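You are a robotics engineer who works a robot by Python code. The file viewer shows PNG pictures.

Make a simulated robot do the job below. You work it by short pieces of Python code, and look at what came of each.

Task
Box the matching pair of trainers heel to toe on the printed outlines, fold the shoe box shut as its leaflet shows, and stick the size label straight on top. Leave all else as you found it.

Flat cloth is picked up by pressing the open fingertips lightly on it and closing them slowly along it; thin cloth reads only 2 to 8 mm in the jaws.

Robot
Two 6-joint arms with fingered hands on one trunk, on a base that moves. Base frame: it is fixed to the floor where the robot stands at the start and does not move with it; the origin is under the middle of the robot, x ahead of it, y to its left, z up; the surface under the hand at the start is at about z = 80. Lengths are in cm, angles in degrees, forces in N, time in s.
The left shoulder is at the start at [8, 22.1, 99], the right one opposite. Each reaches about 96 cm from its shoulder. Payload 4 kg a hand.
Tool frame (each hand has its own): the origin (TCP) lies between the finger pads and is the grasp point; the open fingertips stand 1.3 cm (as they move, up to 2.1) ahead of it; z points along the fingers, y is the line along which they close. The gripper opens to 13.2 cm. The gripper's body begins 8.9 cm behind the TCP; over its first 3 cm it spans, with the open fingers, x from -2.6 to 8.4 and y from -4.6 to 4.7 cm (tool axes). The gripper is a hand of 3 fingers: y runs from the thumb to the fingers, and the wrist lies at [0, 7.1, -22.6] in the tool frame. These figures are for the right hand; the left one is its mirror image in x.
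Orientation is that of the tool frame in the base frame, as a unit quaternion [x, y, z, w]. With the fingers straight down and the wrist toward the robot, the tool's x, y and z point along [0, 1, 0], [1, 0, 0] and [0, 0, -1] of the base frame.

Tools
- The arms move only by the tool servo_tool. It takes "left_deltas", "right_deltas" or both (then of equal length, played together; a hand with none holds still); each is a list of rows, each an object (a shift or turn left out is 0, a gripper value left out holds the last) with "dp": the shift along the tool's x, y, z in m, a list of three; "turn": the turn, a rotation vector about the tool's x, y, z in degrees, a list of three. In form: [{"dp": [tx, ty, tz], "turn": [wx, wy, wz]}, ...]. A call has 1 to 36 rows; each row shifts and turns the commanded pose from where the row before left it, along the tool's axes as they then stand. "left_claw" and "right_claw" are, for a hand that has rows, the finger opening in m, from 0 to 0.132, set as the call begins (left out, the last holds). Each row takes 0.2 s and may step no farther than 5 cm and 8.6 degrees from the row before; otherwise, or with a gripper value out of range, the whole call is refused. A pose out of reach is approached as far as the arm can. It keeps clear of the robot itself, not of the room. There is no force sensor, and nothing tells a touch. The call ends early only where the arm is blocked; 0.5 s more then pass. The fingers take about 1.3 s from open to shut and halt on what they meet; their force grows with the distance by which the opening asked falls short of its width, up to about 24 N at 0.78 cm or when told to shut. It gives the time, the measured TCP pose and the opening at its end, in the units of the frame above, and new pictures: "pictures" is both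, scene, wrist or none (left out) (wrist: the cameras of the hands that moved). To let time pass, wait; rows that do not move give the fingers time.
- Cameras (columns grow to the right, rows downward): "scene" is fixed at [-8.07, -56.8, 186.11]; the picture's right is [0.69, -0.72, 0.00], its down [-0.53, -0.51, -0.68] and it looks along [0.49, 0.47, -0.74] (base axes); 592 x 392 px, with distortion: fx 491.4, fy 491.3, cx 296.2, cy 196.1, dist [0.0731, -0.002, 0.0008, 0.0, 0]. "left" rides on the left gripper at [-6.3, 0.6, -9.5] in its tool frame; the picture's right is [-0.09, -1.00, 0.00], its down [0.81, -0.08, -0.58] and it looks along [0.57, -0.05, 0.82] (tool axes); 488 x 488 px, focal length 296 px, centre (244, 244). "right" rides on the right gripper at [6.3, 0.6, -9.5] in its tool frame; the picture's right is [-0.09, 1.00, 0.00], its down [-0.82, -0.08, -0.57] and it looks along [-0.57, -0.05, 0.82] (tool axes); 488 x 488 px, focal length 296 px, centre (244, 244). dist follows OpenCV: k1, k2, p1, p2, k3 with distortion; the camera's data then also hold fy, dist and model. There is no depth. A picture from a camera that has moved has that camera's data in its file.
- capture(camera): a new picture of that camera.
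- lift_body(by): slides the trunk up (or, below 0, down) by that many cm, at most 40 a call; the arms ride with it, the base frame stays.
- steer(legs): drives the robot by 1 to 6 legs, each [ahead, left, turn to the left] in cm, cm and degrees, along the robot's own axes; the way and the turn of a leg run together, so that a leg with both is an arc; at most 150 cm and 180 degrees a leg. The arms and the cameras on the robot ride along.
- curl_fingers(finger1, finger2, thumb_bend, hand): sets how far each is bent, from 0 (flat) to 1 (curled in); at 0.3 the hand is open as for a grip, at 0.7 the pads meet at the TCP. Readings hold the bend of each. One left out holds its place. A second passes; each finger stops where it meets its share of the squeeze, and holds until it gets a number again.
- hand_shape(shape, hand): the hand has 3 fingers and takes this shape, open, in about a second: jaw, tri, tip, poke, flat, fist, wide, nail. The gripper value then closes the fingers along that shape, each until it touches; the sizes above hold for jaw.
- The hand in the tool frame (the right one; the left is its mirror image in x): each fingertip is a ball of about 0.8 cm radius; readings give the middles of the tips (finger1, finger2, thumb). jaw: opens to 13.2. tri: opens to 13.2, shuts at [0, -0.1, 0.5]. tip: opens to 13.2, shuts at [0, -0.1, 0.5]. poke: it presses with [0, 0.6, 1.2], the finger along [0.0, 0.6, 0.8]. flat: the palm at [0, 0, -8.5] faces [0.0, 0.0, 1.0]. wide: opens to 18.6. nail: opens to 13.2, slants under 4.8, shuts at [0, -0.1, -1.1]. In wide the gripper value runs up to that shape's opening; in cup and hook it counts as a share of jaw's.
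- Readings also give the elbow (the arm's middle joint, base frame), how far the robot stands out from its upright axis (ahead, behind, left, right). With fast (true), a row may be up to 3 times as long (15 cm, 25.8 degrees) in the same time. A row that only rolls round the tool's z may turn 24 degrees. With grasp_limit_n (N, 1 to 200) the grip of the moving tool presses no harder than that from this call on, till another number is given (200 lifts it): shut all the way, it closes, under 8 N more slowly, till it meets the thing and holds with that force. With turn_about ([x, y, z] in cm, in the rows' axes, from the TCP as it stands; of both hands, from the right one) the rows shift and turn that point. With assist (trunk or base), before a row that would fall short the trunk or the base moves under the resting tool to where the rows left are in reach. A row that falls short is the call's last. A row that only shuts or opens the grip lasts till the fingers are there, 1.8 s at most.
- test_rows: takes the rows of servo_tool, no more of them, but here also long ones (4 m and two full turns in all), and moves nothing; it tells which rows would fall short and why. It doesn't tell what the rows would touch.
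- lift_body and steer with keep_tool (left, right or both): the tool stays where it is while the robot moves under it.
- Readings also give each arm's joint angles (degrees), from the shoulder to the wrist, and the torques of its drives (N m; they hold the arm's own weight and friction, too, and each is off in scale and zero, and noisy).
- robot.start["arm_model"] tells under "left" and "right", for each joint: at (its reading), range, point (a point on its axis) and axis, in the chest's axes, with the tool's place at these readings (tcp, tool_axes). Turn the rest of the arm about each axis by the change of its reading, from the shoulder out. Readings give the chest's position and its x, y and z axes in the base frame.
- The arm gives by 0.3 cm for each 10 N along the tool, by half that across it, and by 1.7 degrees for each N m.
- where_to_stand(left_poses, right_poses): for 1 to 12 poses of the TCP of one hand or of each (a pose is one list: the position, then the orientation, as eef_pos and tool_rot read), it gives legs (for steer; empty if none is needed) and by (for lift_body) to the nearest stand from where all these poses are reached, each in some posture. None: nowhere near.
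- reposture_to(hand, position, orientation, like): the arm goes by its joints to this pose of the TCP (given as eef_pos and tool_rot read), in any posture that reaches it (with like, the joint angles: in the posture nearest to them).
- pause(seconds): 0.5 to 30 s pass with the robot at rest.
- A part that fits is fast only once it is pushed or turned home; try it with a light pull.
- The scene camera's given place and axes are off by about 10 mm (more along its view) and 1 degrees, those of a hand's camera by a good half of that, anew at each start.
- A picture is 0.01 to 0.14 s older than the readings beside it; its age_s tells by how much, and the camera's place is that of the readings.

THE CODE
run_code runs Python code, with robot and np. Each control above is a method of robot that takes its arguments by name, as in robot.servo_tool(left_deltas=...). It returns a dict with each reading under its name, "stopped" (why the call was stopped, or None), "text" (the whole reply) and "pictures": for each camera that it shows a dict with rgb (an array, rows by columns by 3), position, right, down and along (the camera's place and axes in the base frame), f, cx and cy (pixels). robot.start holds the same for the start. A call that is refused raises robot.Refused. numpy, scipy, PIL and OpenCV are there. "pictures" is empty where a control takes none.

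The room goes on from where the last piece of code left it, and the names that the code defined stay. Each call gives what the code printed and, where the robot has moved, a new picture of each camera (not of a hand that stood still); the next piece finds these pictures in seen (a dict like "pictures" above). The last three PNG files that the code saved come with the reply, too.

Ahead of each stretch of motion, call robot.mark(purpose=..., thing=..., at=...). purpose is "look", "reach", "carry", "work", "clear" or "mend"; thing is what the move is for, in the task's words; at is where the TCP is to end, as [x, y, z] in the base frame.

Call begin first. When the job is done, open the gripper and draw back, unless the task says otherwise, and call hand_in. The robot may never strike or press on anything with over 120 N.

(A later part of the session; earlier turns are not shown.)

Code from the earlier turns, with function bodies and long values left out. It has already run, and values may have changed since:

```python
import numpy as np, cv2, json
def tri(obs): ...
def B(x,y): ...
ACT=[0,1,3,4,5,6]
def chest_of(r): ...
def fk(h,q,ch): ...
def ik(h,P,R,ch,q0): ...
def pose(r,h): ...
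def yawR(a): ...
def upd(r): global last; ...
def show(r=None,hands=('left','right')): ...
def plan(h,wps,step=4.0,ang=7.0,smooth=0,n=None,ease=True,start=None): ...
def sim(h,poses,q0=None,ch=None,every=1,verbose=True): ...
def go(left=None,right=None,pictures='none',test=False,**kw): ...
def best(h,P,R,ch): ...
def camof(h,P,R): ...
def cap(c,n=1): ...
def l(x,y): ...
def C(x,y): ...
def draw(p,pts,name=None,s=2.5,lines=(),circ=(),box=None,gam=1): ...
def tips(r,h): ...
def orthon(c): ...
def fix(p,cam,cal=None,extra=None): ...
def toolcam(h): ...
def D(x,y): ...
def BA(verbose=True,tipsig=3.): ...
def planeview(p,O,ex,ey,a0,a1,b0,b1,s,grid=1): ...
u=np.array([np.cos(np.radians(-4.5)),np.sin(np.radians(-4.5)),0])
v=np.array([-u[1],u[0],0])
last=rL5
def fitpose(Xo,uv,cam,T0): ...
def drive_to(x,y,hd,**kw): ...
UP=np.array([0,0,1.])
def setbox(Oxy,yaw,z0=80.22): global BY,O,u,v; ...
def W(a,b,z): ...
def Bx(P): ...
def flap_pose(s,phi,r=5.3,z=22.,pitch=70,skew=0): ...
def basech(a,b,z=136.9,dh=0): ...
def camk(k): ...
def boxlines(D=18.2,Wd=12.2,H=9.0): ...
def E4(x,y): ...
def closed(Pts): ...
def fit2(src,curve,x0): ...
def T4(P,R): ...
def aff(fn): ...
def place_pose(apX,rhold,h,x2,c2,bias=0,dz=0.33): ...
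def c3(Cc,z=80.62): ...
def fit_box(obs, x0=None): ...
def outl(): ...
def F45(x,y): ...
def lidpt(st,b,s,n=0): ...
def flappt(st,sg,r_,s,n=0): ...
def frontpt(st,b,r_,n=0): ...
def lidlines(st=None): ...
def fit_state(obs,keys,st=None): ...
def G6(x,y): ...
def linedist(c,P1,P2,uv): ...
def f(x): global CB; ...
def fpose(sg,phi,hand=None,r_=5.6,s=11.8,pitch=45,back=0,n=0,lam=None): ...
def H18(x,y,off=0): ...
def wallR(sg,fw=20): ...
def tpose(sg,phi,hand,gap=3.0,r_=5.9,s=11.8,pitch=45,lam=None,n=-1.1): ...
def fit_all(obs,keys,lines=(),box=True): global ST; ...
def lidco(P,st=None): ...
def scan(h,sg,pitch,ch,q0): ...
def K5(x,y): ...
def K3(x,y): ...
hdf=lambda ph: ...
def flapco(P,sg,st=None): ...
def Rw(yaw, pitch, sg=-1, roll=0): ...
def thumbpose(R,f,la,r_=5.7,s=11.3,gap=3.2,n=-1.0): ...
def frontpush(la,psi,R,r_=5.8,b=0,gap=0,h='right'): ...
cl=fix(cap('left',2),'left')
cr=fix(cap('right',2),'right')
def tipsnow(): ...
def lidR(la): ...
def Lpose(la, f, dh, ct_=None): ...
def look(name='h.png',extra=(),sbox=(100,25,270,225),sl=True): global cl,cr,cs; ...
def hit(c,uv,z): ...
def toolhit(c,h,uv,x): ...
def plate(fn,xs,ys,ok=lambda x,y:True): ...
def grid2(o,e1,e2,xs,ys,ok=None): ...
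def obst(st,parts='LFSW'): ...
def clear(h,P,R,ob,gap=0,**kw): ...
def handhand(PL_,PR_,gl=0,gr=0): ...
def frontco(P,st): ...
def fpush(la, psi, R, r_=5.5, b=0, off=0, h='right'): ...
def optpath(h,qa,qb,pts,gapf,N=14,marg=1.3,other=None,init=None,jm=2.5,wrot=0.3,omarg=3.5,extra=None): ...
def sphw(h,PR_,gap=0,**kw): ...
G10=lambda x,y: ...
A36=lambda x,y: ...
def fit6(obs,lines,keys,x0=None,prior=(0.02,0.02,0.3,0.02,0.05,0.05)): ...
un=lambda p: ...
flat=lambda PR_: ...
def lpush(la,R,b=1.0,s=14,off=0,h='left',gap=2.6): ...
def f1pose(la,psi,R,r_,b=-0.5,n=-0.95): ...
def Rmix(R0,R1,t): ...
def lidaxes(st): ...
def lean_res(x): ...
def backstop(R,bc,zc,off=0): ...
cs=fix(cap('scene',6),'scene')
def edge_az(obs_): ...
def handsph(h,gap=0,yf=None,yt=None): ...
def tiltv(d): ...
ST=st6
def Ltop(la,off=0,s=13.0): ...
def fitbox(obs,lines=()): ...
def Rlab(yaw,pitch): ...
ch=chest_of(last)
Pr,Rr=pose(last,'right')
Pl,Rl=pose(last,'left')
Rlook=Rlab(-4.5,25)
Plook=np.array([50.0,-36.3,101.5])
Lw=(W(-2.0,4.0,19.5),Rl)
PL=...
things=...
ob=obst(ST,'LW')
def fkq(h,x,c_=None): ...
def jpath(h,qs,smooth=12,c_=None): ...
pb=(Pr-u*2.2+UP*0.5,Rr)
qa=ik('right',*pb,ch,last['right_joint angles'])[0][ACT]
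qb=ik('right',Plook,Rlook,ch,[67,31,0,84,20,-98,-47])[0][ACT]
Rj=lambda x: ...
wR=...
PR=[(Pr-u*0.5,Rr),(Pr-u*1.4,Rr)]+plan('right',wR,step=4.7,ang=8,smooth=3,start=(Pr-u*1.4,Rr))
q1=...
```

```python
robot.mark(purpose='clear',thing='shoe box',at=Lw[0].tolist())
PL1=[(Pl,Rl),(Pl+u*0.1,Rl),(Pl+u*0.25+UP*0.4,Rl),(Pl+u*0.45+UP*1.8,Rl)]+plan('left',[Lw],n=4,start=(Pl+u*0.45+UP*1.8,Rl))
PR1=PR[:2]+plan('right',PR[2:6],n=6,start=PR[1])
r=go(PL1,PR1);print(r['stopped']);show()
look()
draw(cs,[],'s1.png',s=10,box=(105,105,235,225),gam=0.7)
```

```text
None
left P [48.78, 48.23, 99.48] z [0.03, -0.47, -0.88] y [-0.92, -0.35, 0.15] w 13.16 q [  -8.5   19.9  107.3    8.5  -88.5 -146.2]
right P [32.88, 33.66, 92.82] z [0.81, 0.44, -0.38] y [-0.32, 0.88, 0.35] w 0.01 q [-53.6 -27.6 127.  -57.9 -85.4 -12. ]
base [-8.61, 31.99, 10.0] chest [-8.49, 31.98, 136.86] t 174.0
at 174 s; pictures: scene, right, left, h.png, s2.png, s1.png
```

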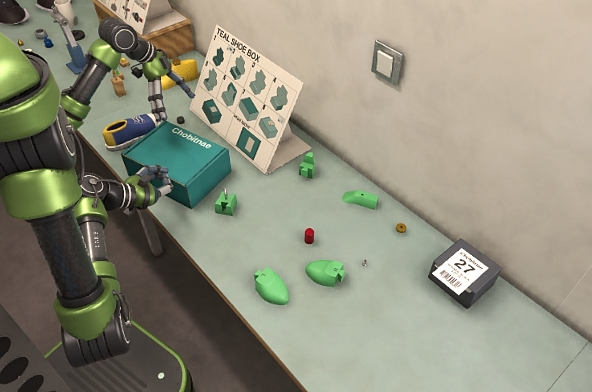

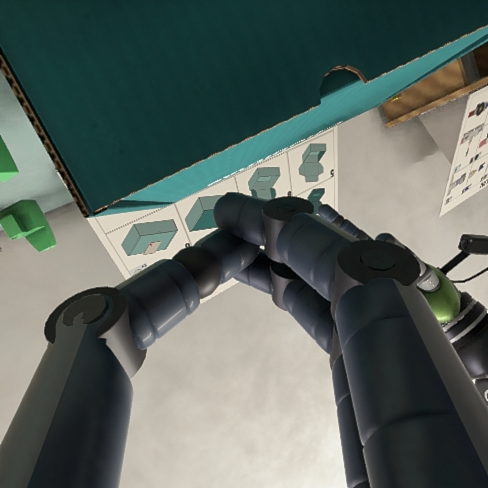

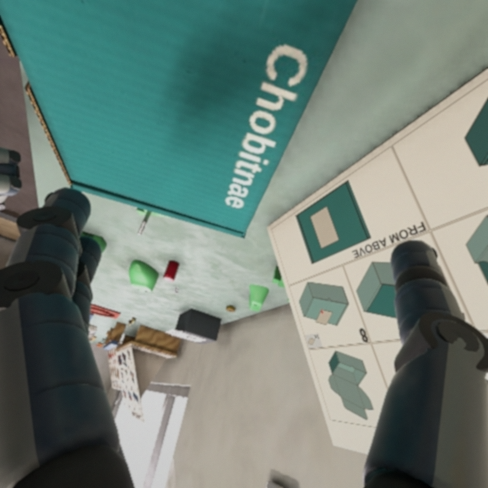

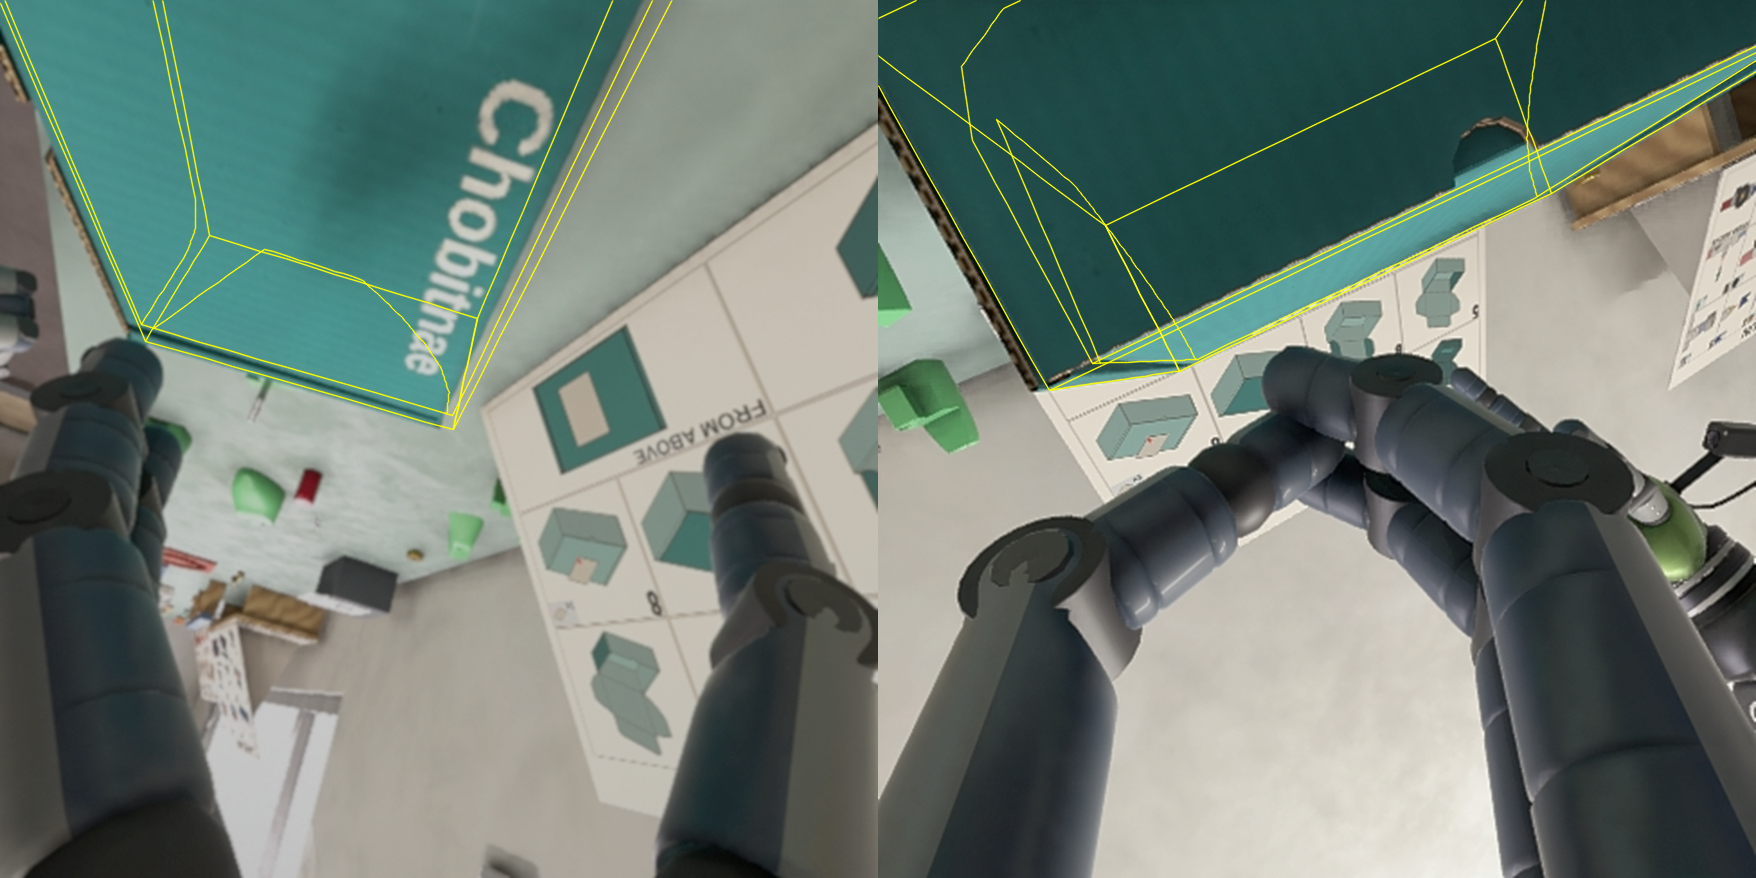

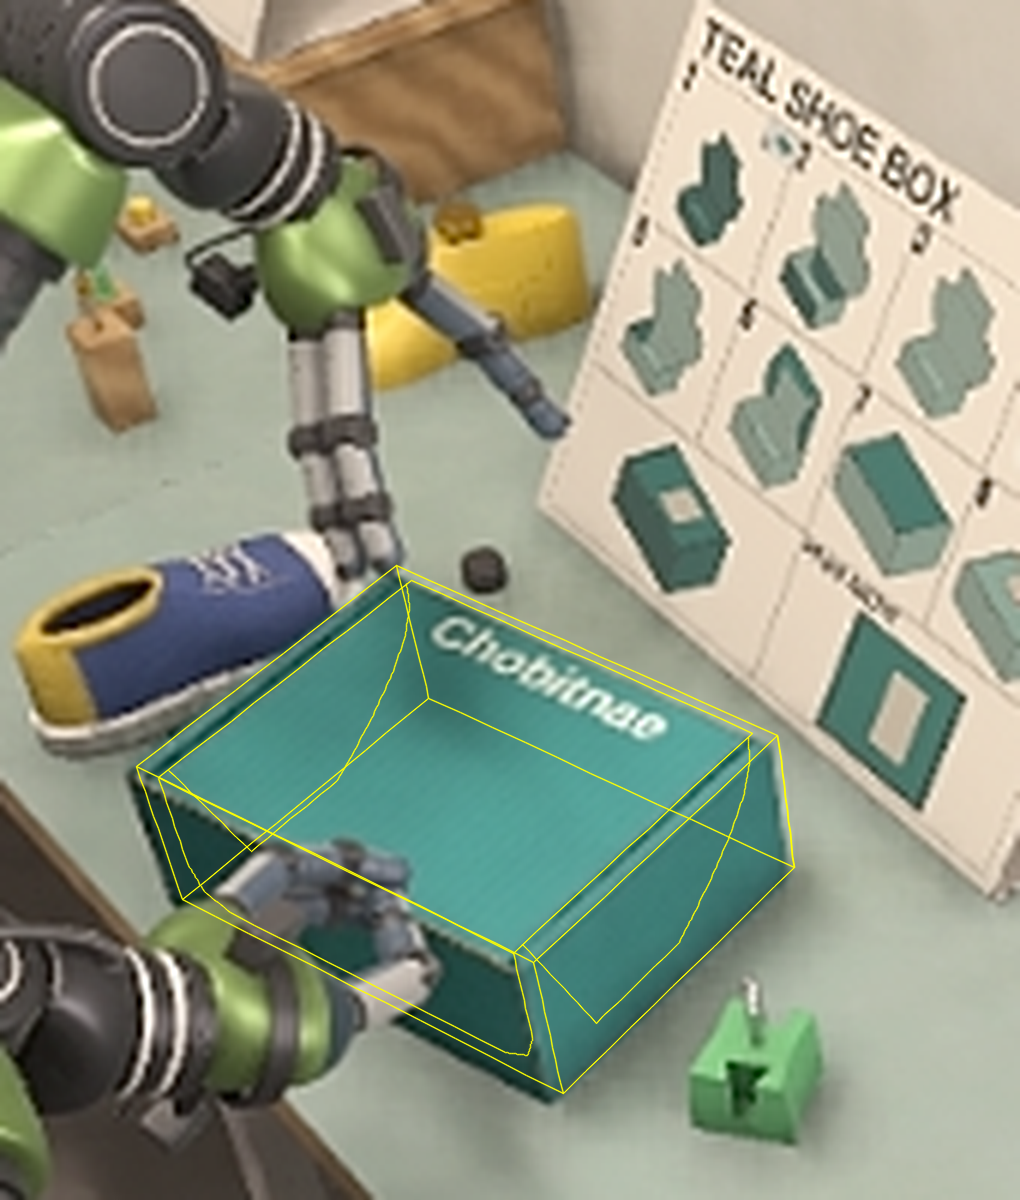

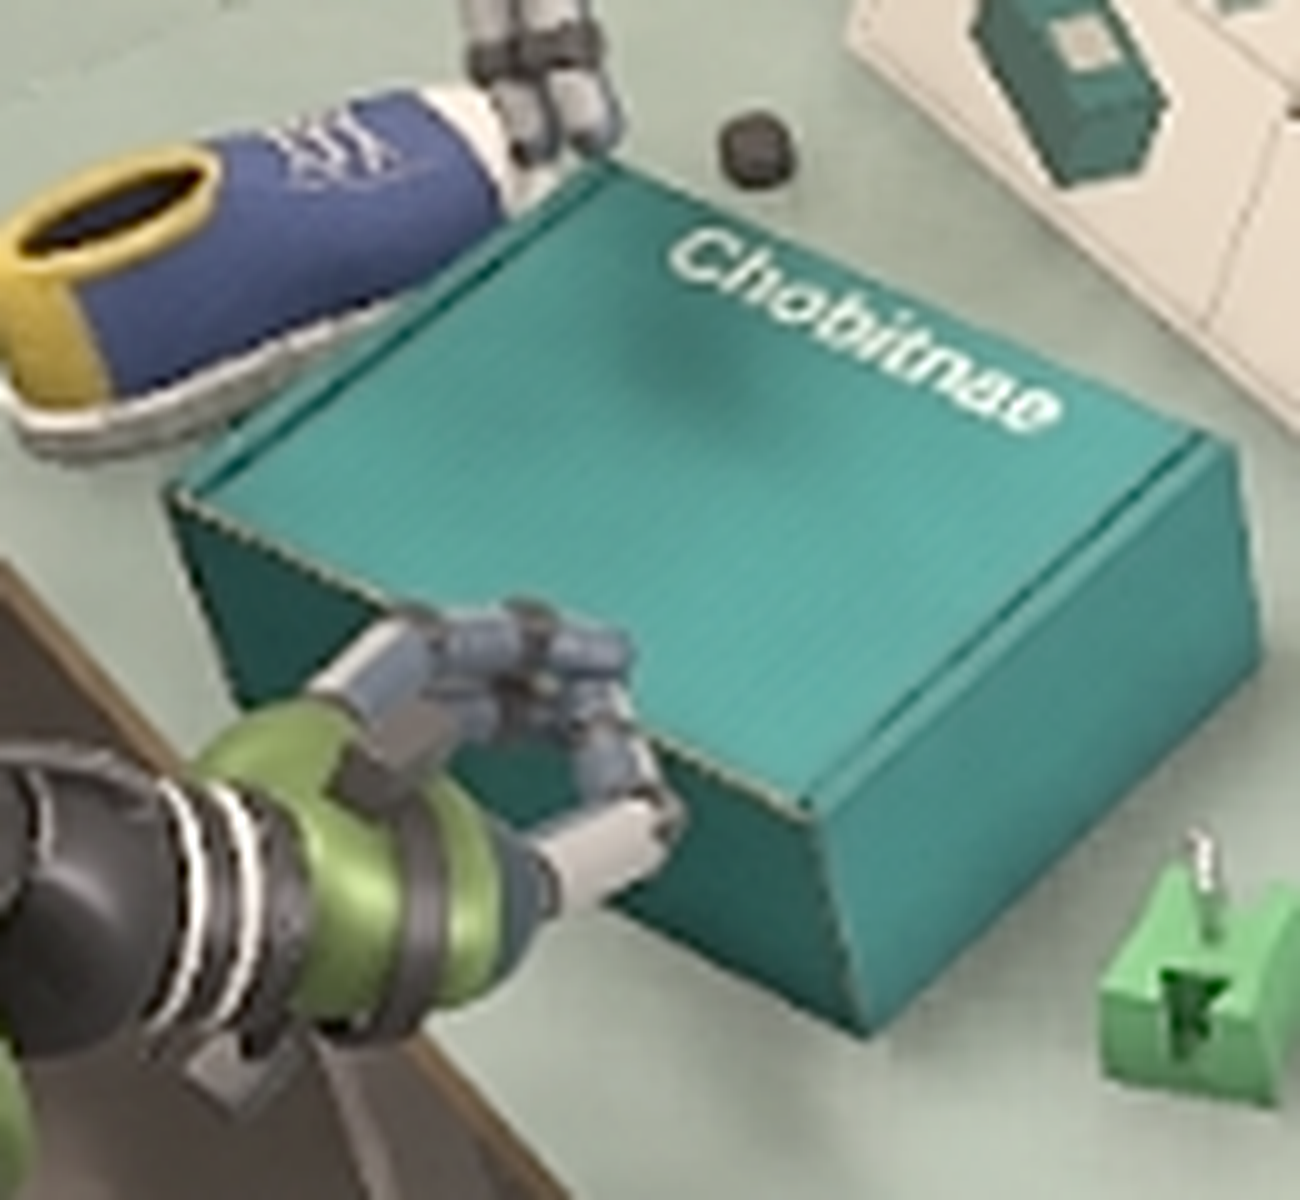

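```python
c_box=(cs,cl,cr)
PR2=plan('right',PR[6:],step=4.7,ang=8);t=go(None,PR2,test=True);print(len(PR2),t[:80])
robot.mark(purpose='reach',thing='size label',at=[62.0,-37.2,87.6])
if t.startswith('every row'):
    r=go(None,PR2,right_claw=0.034);print(r['stopped'])
    r=upd(robot.lift_body(by=-7,keep_tool='left'));print(r['stopped']);show()
    cs=fix(cap('scene',6),'scene');cr=fix(cap('right',4),'right')
    LC=np.array([(61.27,-33.37,87.6),(60.74,-40.89,87.55),(72.1,-41.83,87.85),(72.73,-34.04,87.65)])
    draw(cr,LC,'a.png',s=2.5);draw(cs,LC,'s1.png',s=10,box=(405,220,515,320))
```

```text
20 every row is in reach
right fingertips at the last pose, as now bent (base frame
None
None
left P [48.75, 48.13, 99.53] z [0.03, -0.47, -0.88] y [-0.92, -0.35, 0.15] w 13.16 q [  -8.4   26.   111.5    8.6  -98.6 -144.7]
right P [49.8, -36.61, 94.47] z [0.9, -0.07, -0.42] y [0.42, -0.03, 0.91] w 3.4 q [ 68.   30.6  84.1  20.1 -98.7 -47.5]
base [-8.61, 31.99, 10.0] chest [-8.41, 31.8, 130.09] t 180.5
at 180 s; pictures: scene, right, a.png, s1.png
```

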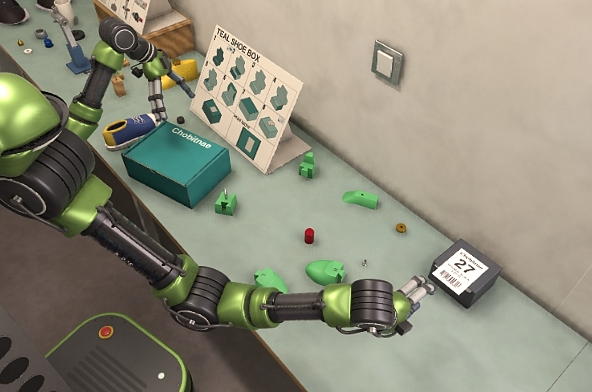

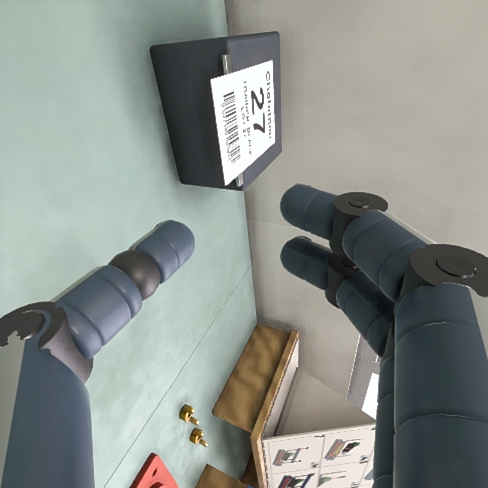

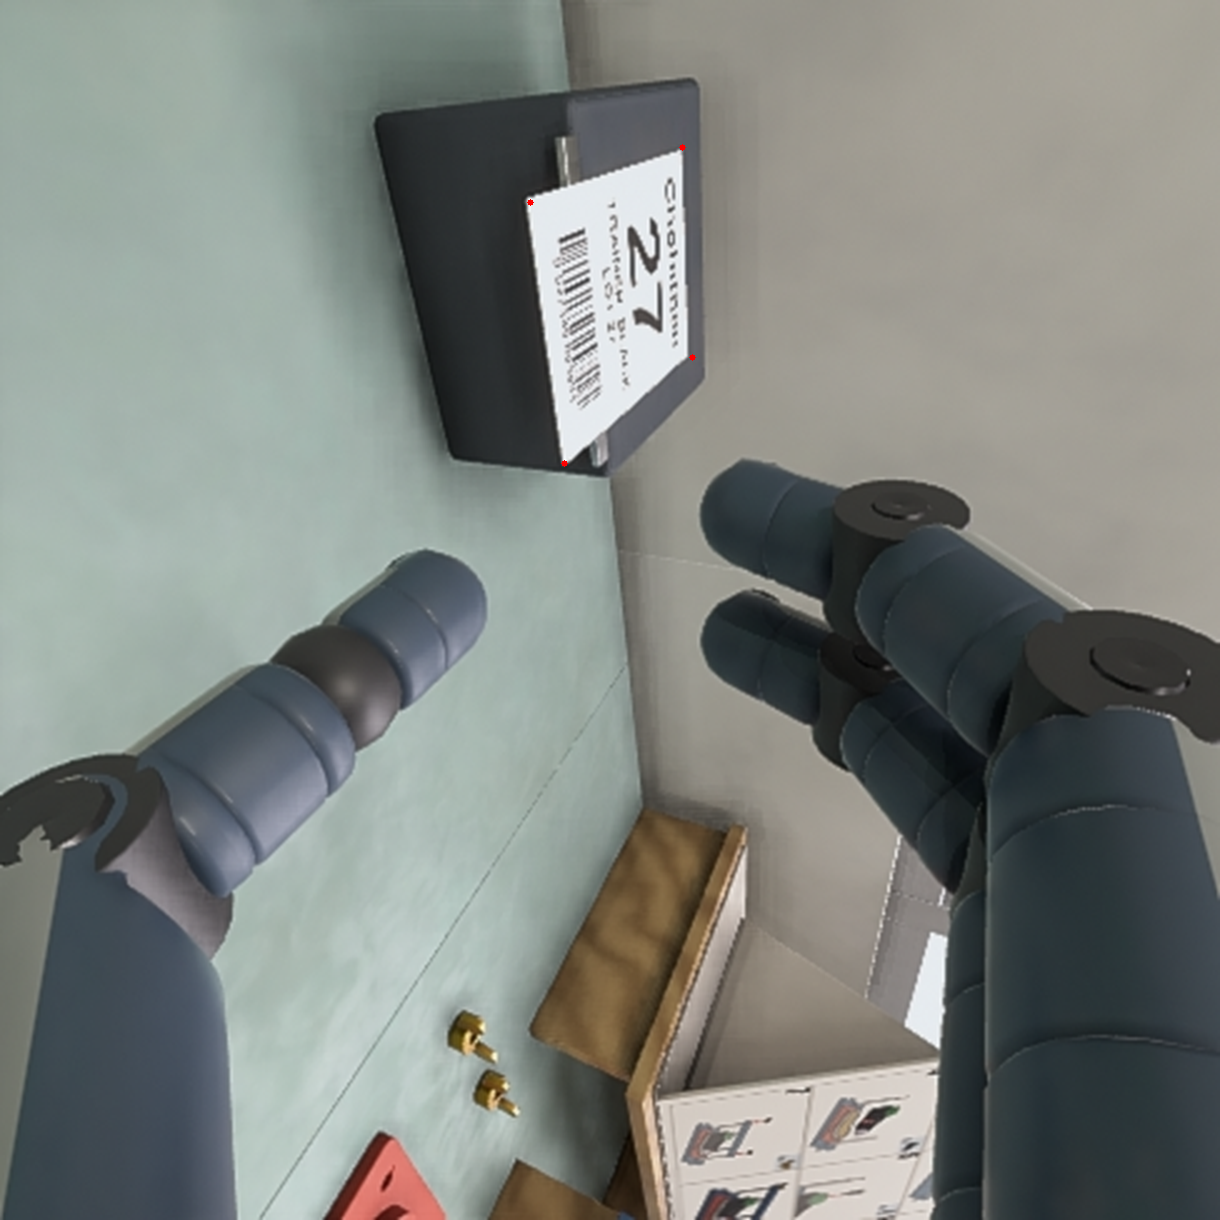

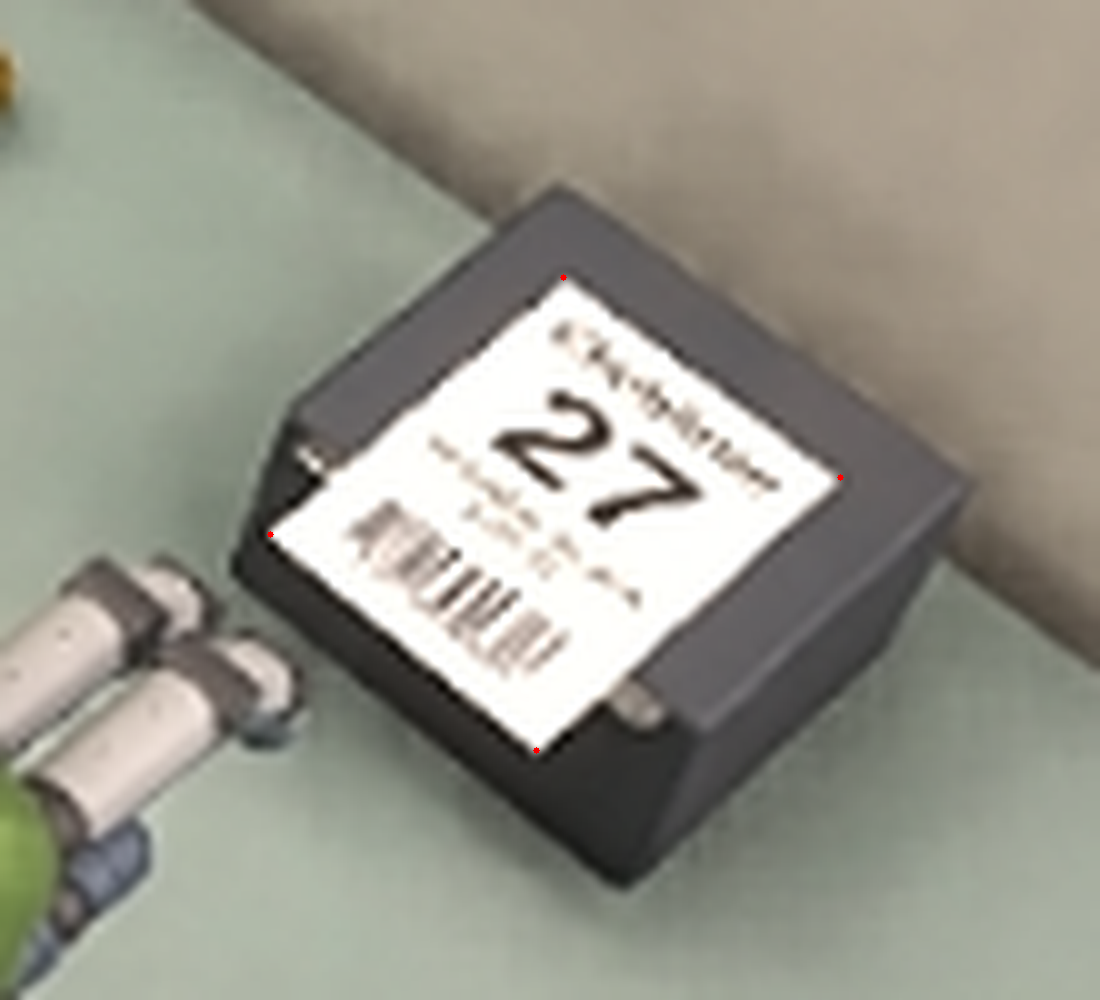

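```python
S10=lambda x,y:(405+x/10,220+y/10)
pairs={'FL':((526,198),(269,535)),'FR':((563,465),(537,753)),'BR':((691,358),(843,478)),'BL':((683,149),(565,277)),
'barL':((555,138),(297,455)),'barR':((597,466),(650,727)),'botL':((375,118),(230,572)),'botR':((451,458),(625,891)),'topFL':((570,95),(296,408)),'topFR':((610,472),(703,733)),'topBL':((696,79),(558,184)),'topBR':((704,378),(972,484))}
LP={}
for k,(a_,b_) in pairs.items():
    t_=tri([(cr,*l(*a_)),(cs,*S10(*b_))]);LP[k]=np.array(t_[0] if isinstance(t_,tuple) else t_);print(k,t_)
draw(cr,[],'a.png',s=7,box=(190,40,300,200),gam=0.7)
```

```text
FL (array([ 61.39, -33.29,  87.41]), [array([-0.1,  0.2]), array([-0. , -0.1])])
FR (array([ 60.71, -40.94,  87.5 ]), [array([ 0., -0.]), array([-0.,  0.])])
BR (array([ 72.21, -41.88,  87.75]), [array([ 0.1, -0.1]), array([0. , 0.1])])
BL (array([ 72.74, -34.08,  87.68]), [array([ 0. , -0.1]), array([0., 0.])])
barL (array([ 64.05, -32.34,  87.07]), [array([-0.2,  0.6]), array([-0.1, -0.2])])
barR (array([ 63.23, -42.34,  87.36]), [array([ 0.2, -0.2]), array([-0. ,  0.1])])
botL (array([ 64.95, -31.48,  80.08]), [array([-0.1,  0.3]), array([-0. , -0.1])])
botR (array([ 64.12, -43.27,  80.03]), [array([ 0.4, -0.4]), array([-0. ,  0.2])])
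topFL (array([ 65.19, -31.5 ,  87.11]), [array([-0.4,  1.3]), array([-0.2, -0.3])])
topFR (array([ 64.12, -43.18,  87.28]), [array([-0.6,  0.6]), array([-0. , -0.3])])
topBL (array([ 75.47, -32.23,  87.3 ]), [array([-0.2,  0.5]), array([-0.1, -0.1])])
topBR (array([ 74.66, -43.93,  87.35]), [array([-0.5,  0.6]), array([-0.1, -0.4])])
at 180 s; pictures: a.png
```

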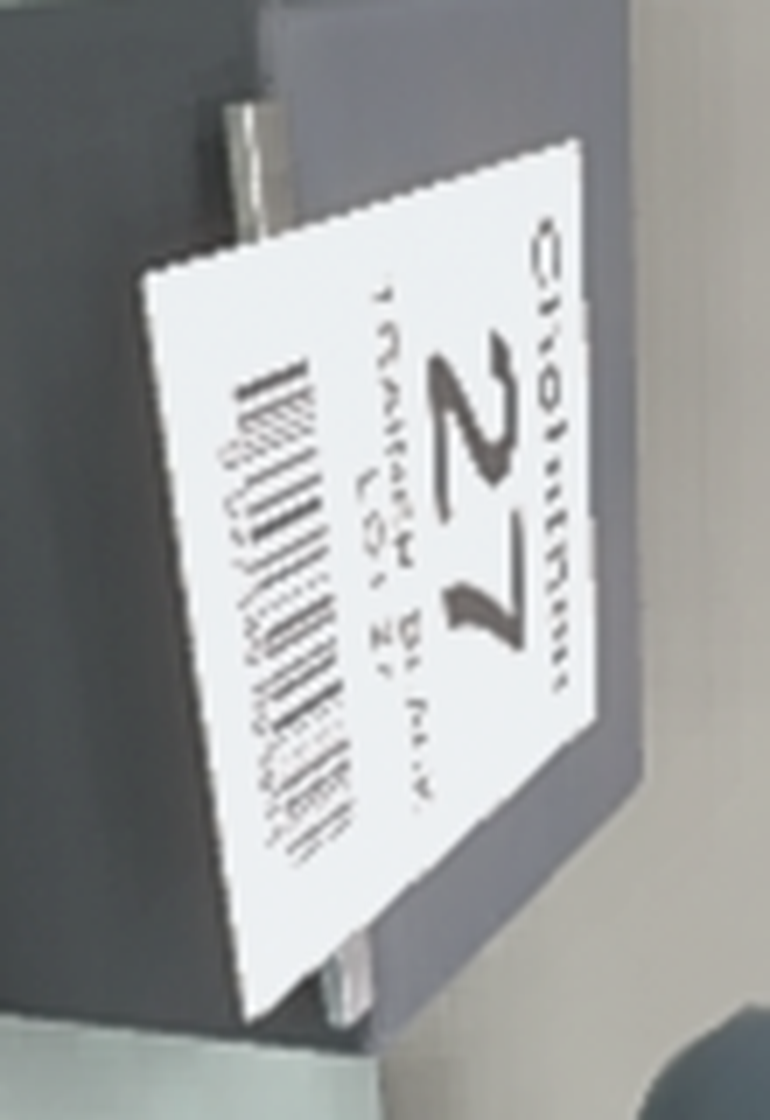

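```python
Fm=(LP['FL']+LP['FR'])/2;Bm=(LP['BL']+LP['BR'])/2
e1_=(Bm-Fm);e2_=(LP['FL']-LP['FR']+LP['BL']-LP['BR'])/2
print(np.linalg.norm(e1_),np.linalg.norm(e2_),np.degrees(np.arctan2(e1_[1],e1_[0])),np.degrees(np.arctan2(-e2_[0],e2_[1])))
LY=-4.4;dl=yawR(LY)@np.array([1.,0,0]);Rg_=Rlab(LY,2)
Pg=np.array([Fm[0],Fm[1],87.47])+dl*1.15-Rg_[:,2]*0.25
ch=chest_of(last)
PR=plan('right',[(Pg-dl*6.5+UP*1.2,Rlab(LY,6)),(Pg-dl*3.5,Rg_),(Pg,Rg_)],step=2.4,ang=5,smooth=1.2)
q1=np.array(last['right_joint angles']);ob={'bench':grid2(np.array([29.3,51,80.1]),yawR(-5)@[1,0,0],yawR(-5)@[0,1,0],np.arange(0,50,.7),np.arange(-100,-50,.7)),'things':things}
for i,(P,R) in enumerate(PR):
    q1,e=ik('right',P,R,ch,q1);pts=fk('right',q1,ch)[2]
    print(i,P,q1[ACT].round(0),'e%.1f'%e,'elb',pts[3].round(0),'wr',pts[5].round(0),{k:x for k,x in clear('right',P,R,ob,2.6).items() if x[0]<6})
t=go(None,PR,test=True);print(t)
```

```text
11.456431570051596 7.746830225507772 -4.325931314678705 -4.461132244178592
0 [ 50.5  -36.62  93.76] [ 68.  30.  82.  22. -95. -48.] e0.0 elb [ 15.  -7. 100.] wr [ 32. -35. 109.] {}
1 [ 51.89 -36.64  92.34] [ 67.  29.  79.  25. -88. -49.] e0.0 elb [15. -7. 99.] wr [ 33. -35. 106.] {}
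2 [ 53.28 -36.66  90.92] [ 67.  28.  75.  29. -80. -52.] e0.0 elb [15. -6. 99.] wr [ 33. -35. 103.] {}
3 [ 54.67 -36.68  89.49] [ 67.  28.  70.  33. -73. -55.] e0.0 elb [15. -6. 99.] wr [ 34. -35. 100.] {'bench': (4.34, 'th.2')}
4 [ 56.47 -36.76  88.28] [ 66.  30.  63.  38. -66. -59.] e0.0 elb [15. -7. 99.] wr [ 35. -35.  97.] {'bench': (2.77, 'th.2')}
5 [ 58.59 -36.93  87.57] [ 64.  32.  56.  41. -60. -62.] e0.0 elb [ 17.  -8. 100.] wr [ 36. -35.  96.] {'bench': (1.85, 'th.2')}
6 [ 60.83 -37.1   87.48] [ 63.  36.  50.  41. -57. -63.] e0.0 elb [ 18.  -8. 102.] wr [ 39. -35.  95.] {'bench': (1.74, 'th.2')}
7 [ 61.95 -37.18  87.48] [ 62.  38.  46.  42. -55. -63.] e0.0 elb [ 19.  -9. 103.] wr [ 40. -35.  95.] {'bench': (1.75, 'th.2')}
every row is in reach
right fingertips at the last pose, as now bent (base frame): [[62.5, -36.0, 90.0], [62.3, -38.4, 89.9], [62.1, -37.2, 84.9]]
at 180 s; pictures: scene
```

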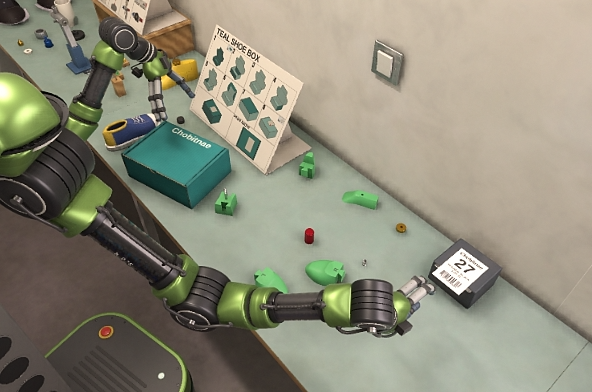

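```python
r=go(None,PR,right_claw=0.024);print(r['stopped']);show(hands=('right',));print(Pg,tips(last,'right'))
cs=fix(cap('scene',6),'scene');cr=fix(cap('right',4),'right')
LC=np.array([LP[k] for k in ('FL','FR','BR','BL')])
draw(cr,LC,'a.png',s=2.5,circ=[(p,0.8) for p in tips(last,'right')]);draw(cs,LC,'s1.png',s=10,box=(405,220,515,320))
```

```text
None
right P [61.95, -37.22, 87.43] z [1.0, -0.08, -0.04] y [0.04, -0.01, 1.0] w 2.28 q [ 62.1  37.2  47.6  41.4 -56.2 -62.4]
base [-8.61, 31.99, 10.0] chest [-8.38, 31.8, 130.08] t 183.0
[ 61.95 -37.18  87.48] [[ 62.58 -36.13  89.42]
 [ 62.42 -38.51  89.31]
 [ 62.24 -37.22  85.37]]
at 183 s; pictures: scene, right, a.png, s1.png
```

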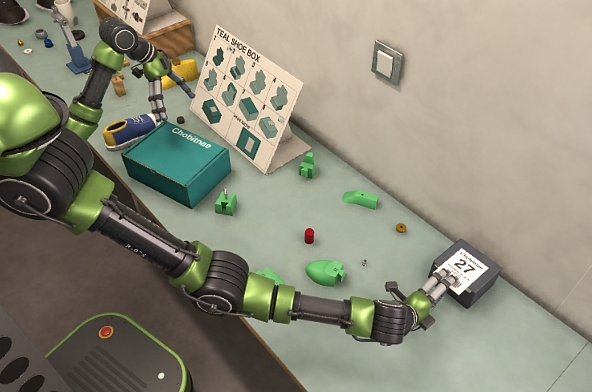

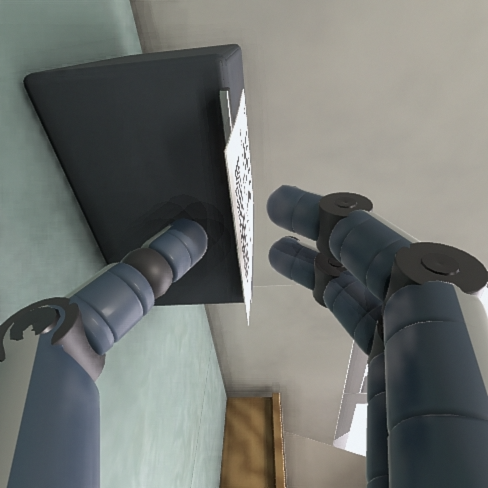

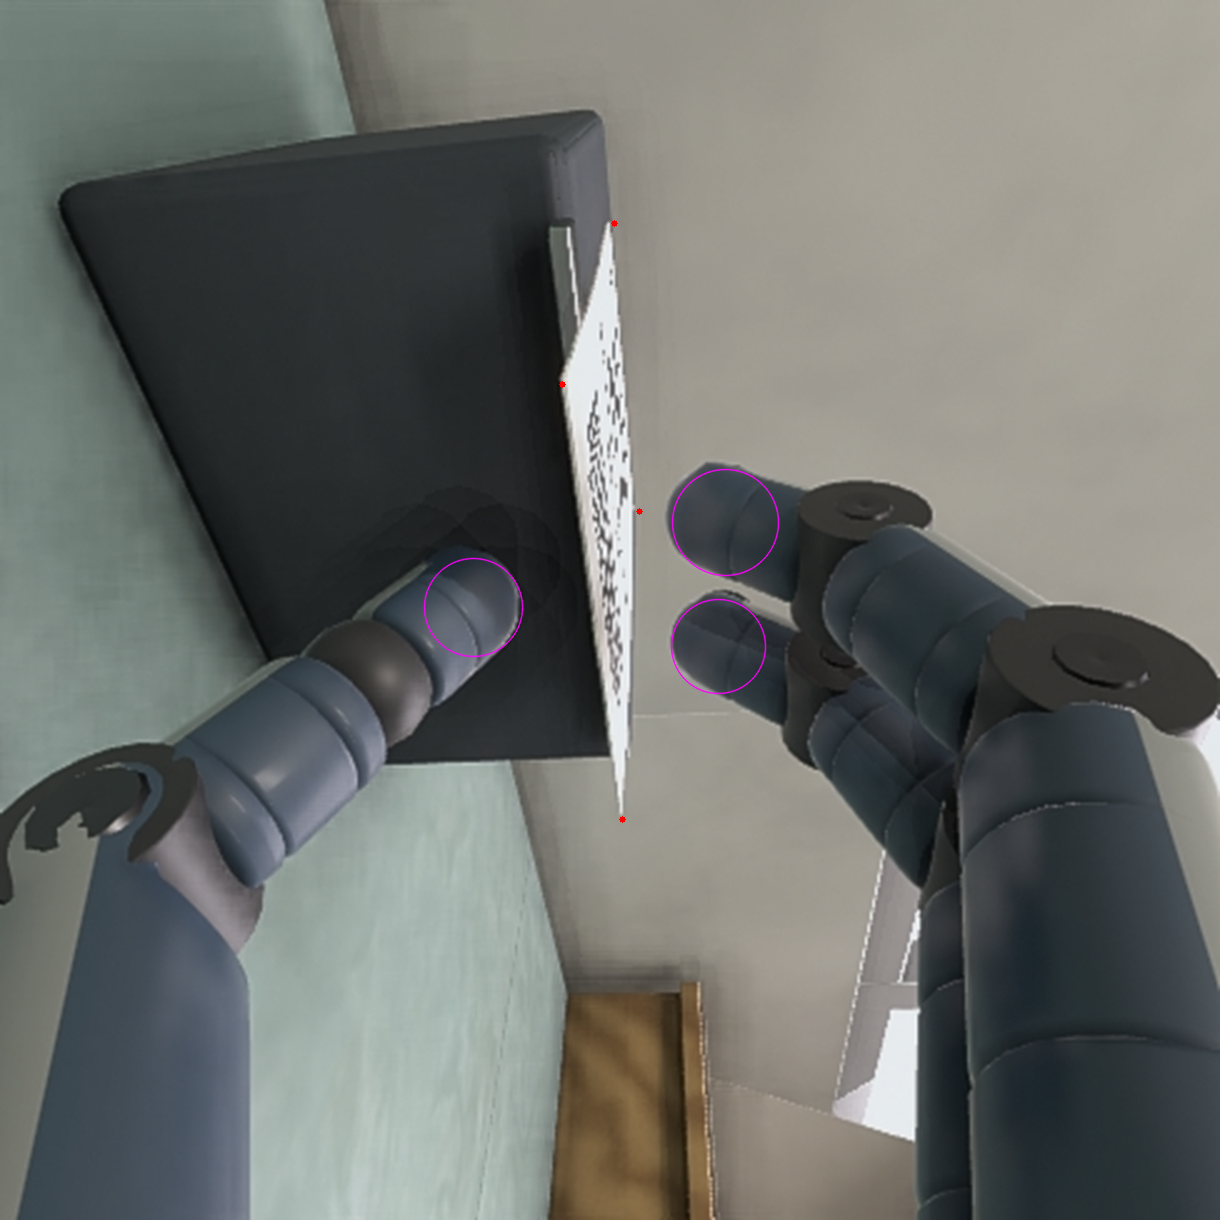

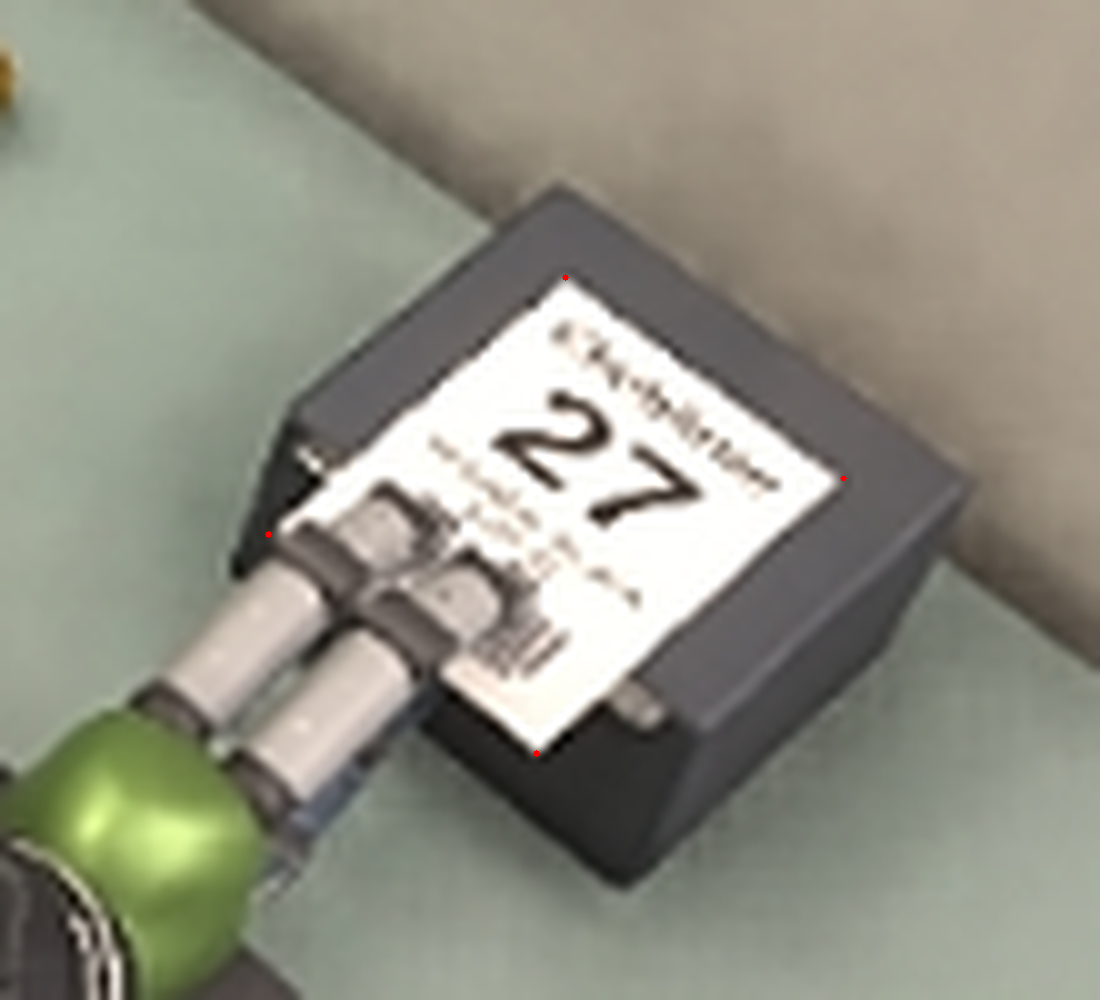

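```python
r=upd(robot.servo_tool(right_deltas=[{'dp':[0,0,0],'turn':[0,0,0]}]*5,right_claw=0.0,grasp_limit_n=15));print(r['stopped']);show(hands=('right',));print(last['right_fingertips'])
cs=fix(cap('scene',4),'scene');cr=fix(cap('right',2),'right')
draw(cr,LC,'a.png',s=2.5);draw(cs,LC,'s1.png',s=10,box=(405,220,515,320))
T=tipsnow()['right'];P,R=pose(last,'right');print(((T-P)@R).round(2))
```

```text
None
right P [61.87, -37.17, 87.54] z [1.0, -0.08, -0.04] y [0.04, -0.01, 1.0] w 0.0 q [ 62.1  37.3  47.5  41.4 -56.1 -62.4]
base [-8.6, 31.99, 10.1] chest [-8.38, 31.8, 130.08] t 184.8
[[1.2, 0.65, 0.51], [-1.14, 0.71, 0.52], [0.06, -0.51, 0.34]]
[[ 1.21  0.67  0.41]
 [-1.19  0.59  0.5 ]
 [-0.01 -0.53  0.25]]
at 185 s; pictures: scene, right, a.png, s1.png
```

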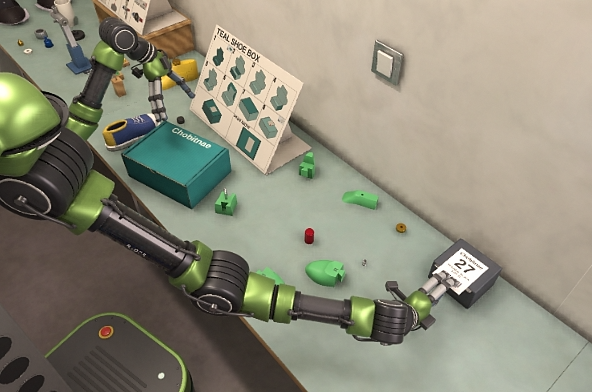

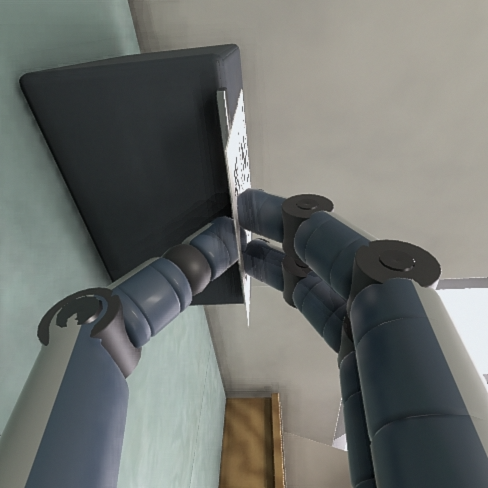

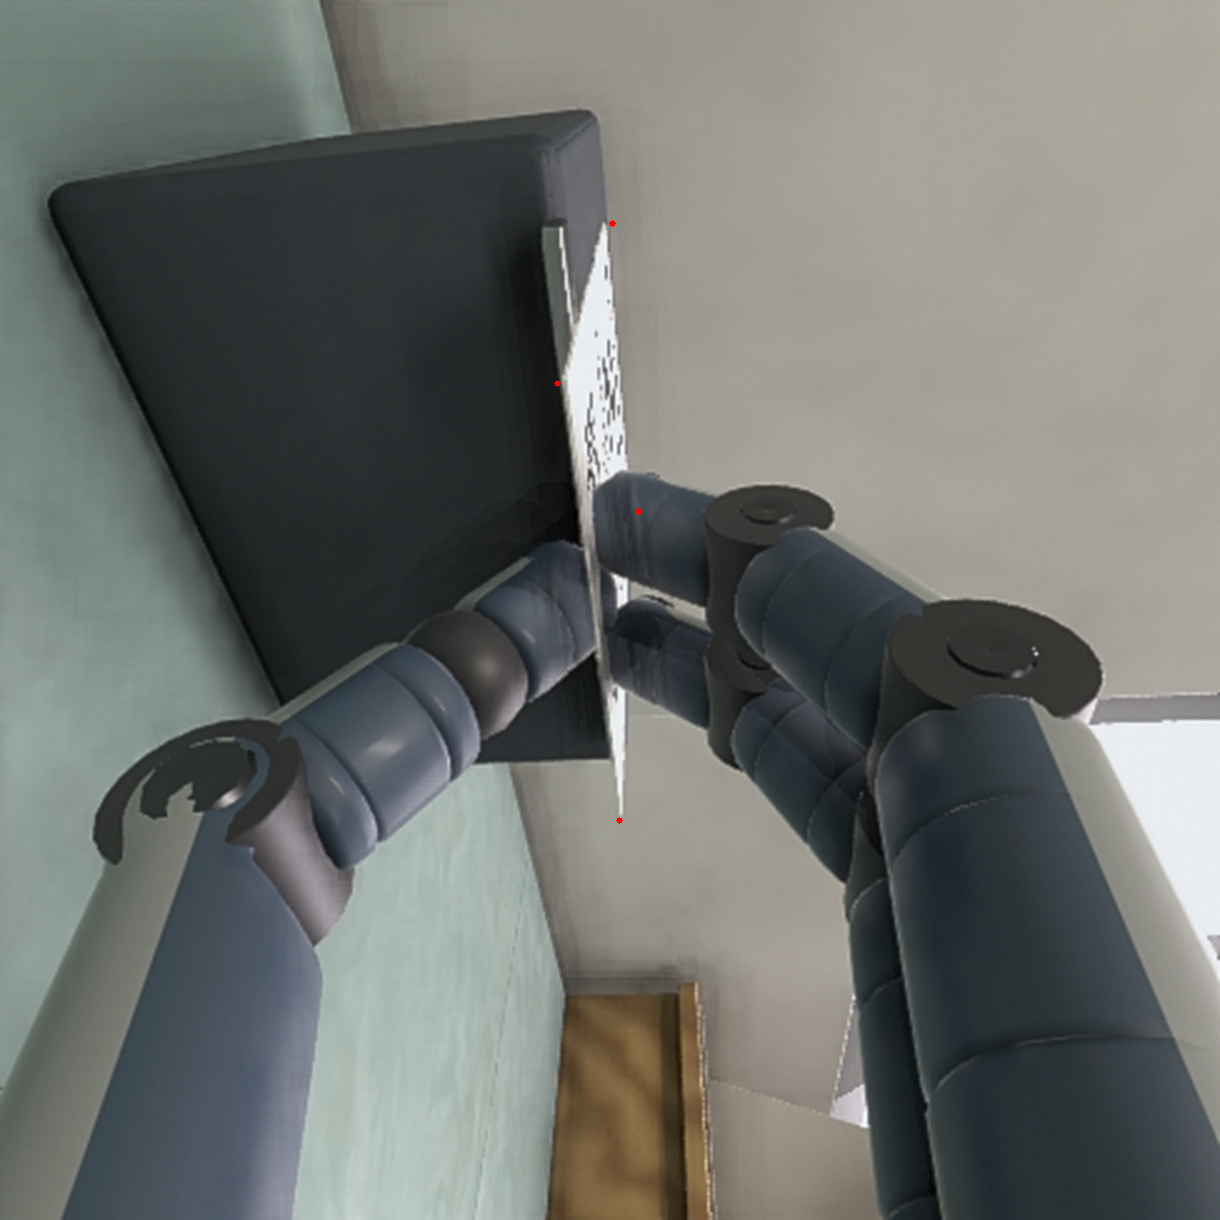

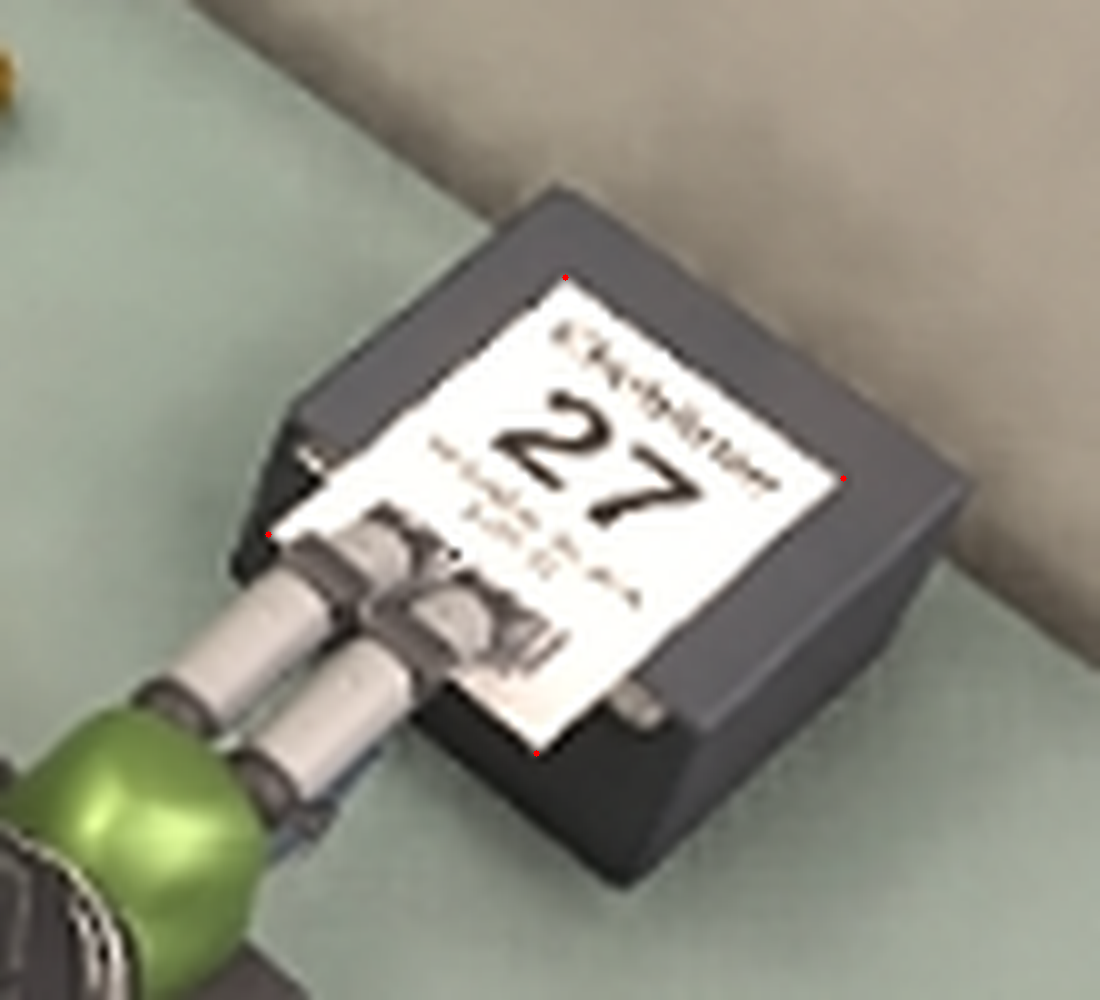

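```python
P0,R0=pose(last,'right')
robot.mark(purpose='carry',thing='size label',at=W(-13.7,-2.1,13).tolist())
PR=[(P0+UP*h_-dl*b_,R0) for h_,b_ in [(0.3,0.03),(0.8,0.15),(1.4,0.4),(2.0,0.75),(2.6,1.2)]]
r=go(None,PR);print(r['stopped']);show(hands=('right',));print(last['right_fingertips'])
cs=fix(cap('scene',4),'scene');cr=fix(cap('right',2),'right')
draw(cr,LC,'a.png',s=2.5);draw(cs,LC,'s1.png',s=10,box=(405,220,515,320))
```

```text
None
right P [60.67, -37.19, 90.11] z [1.0, -0.08, -0.04] y [0.04, -0.01, 1.0] w 0.0 q [ 63.   34.5  56.7  39.2 -61.7 -58.2]
base [-8.61, 31.99, 10.0] chest [-8.42, 31.81, 130.08] t 186.3
[[1.2, 0.65, 0.51], [-1.14, 0.71, 0.52], [0.06, -0.51, 0.34]]
at 186 s; pictures: scene, right, a.png, s1.png
```

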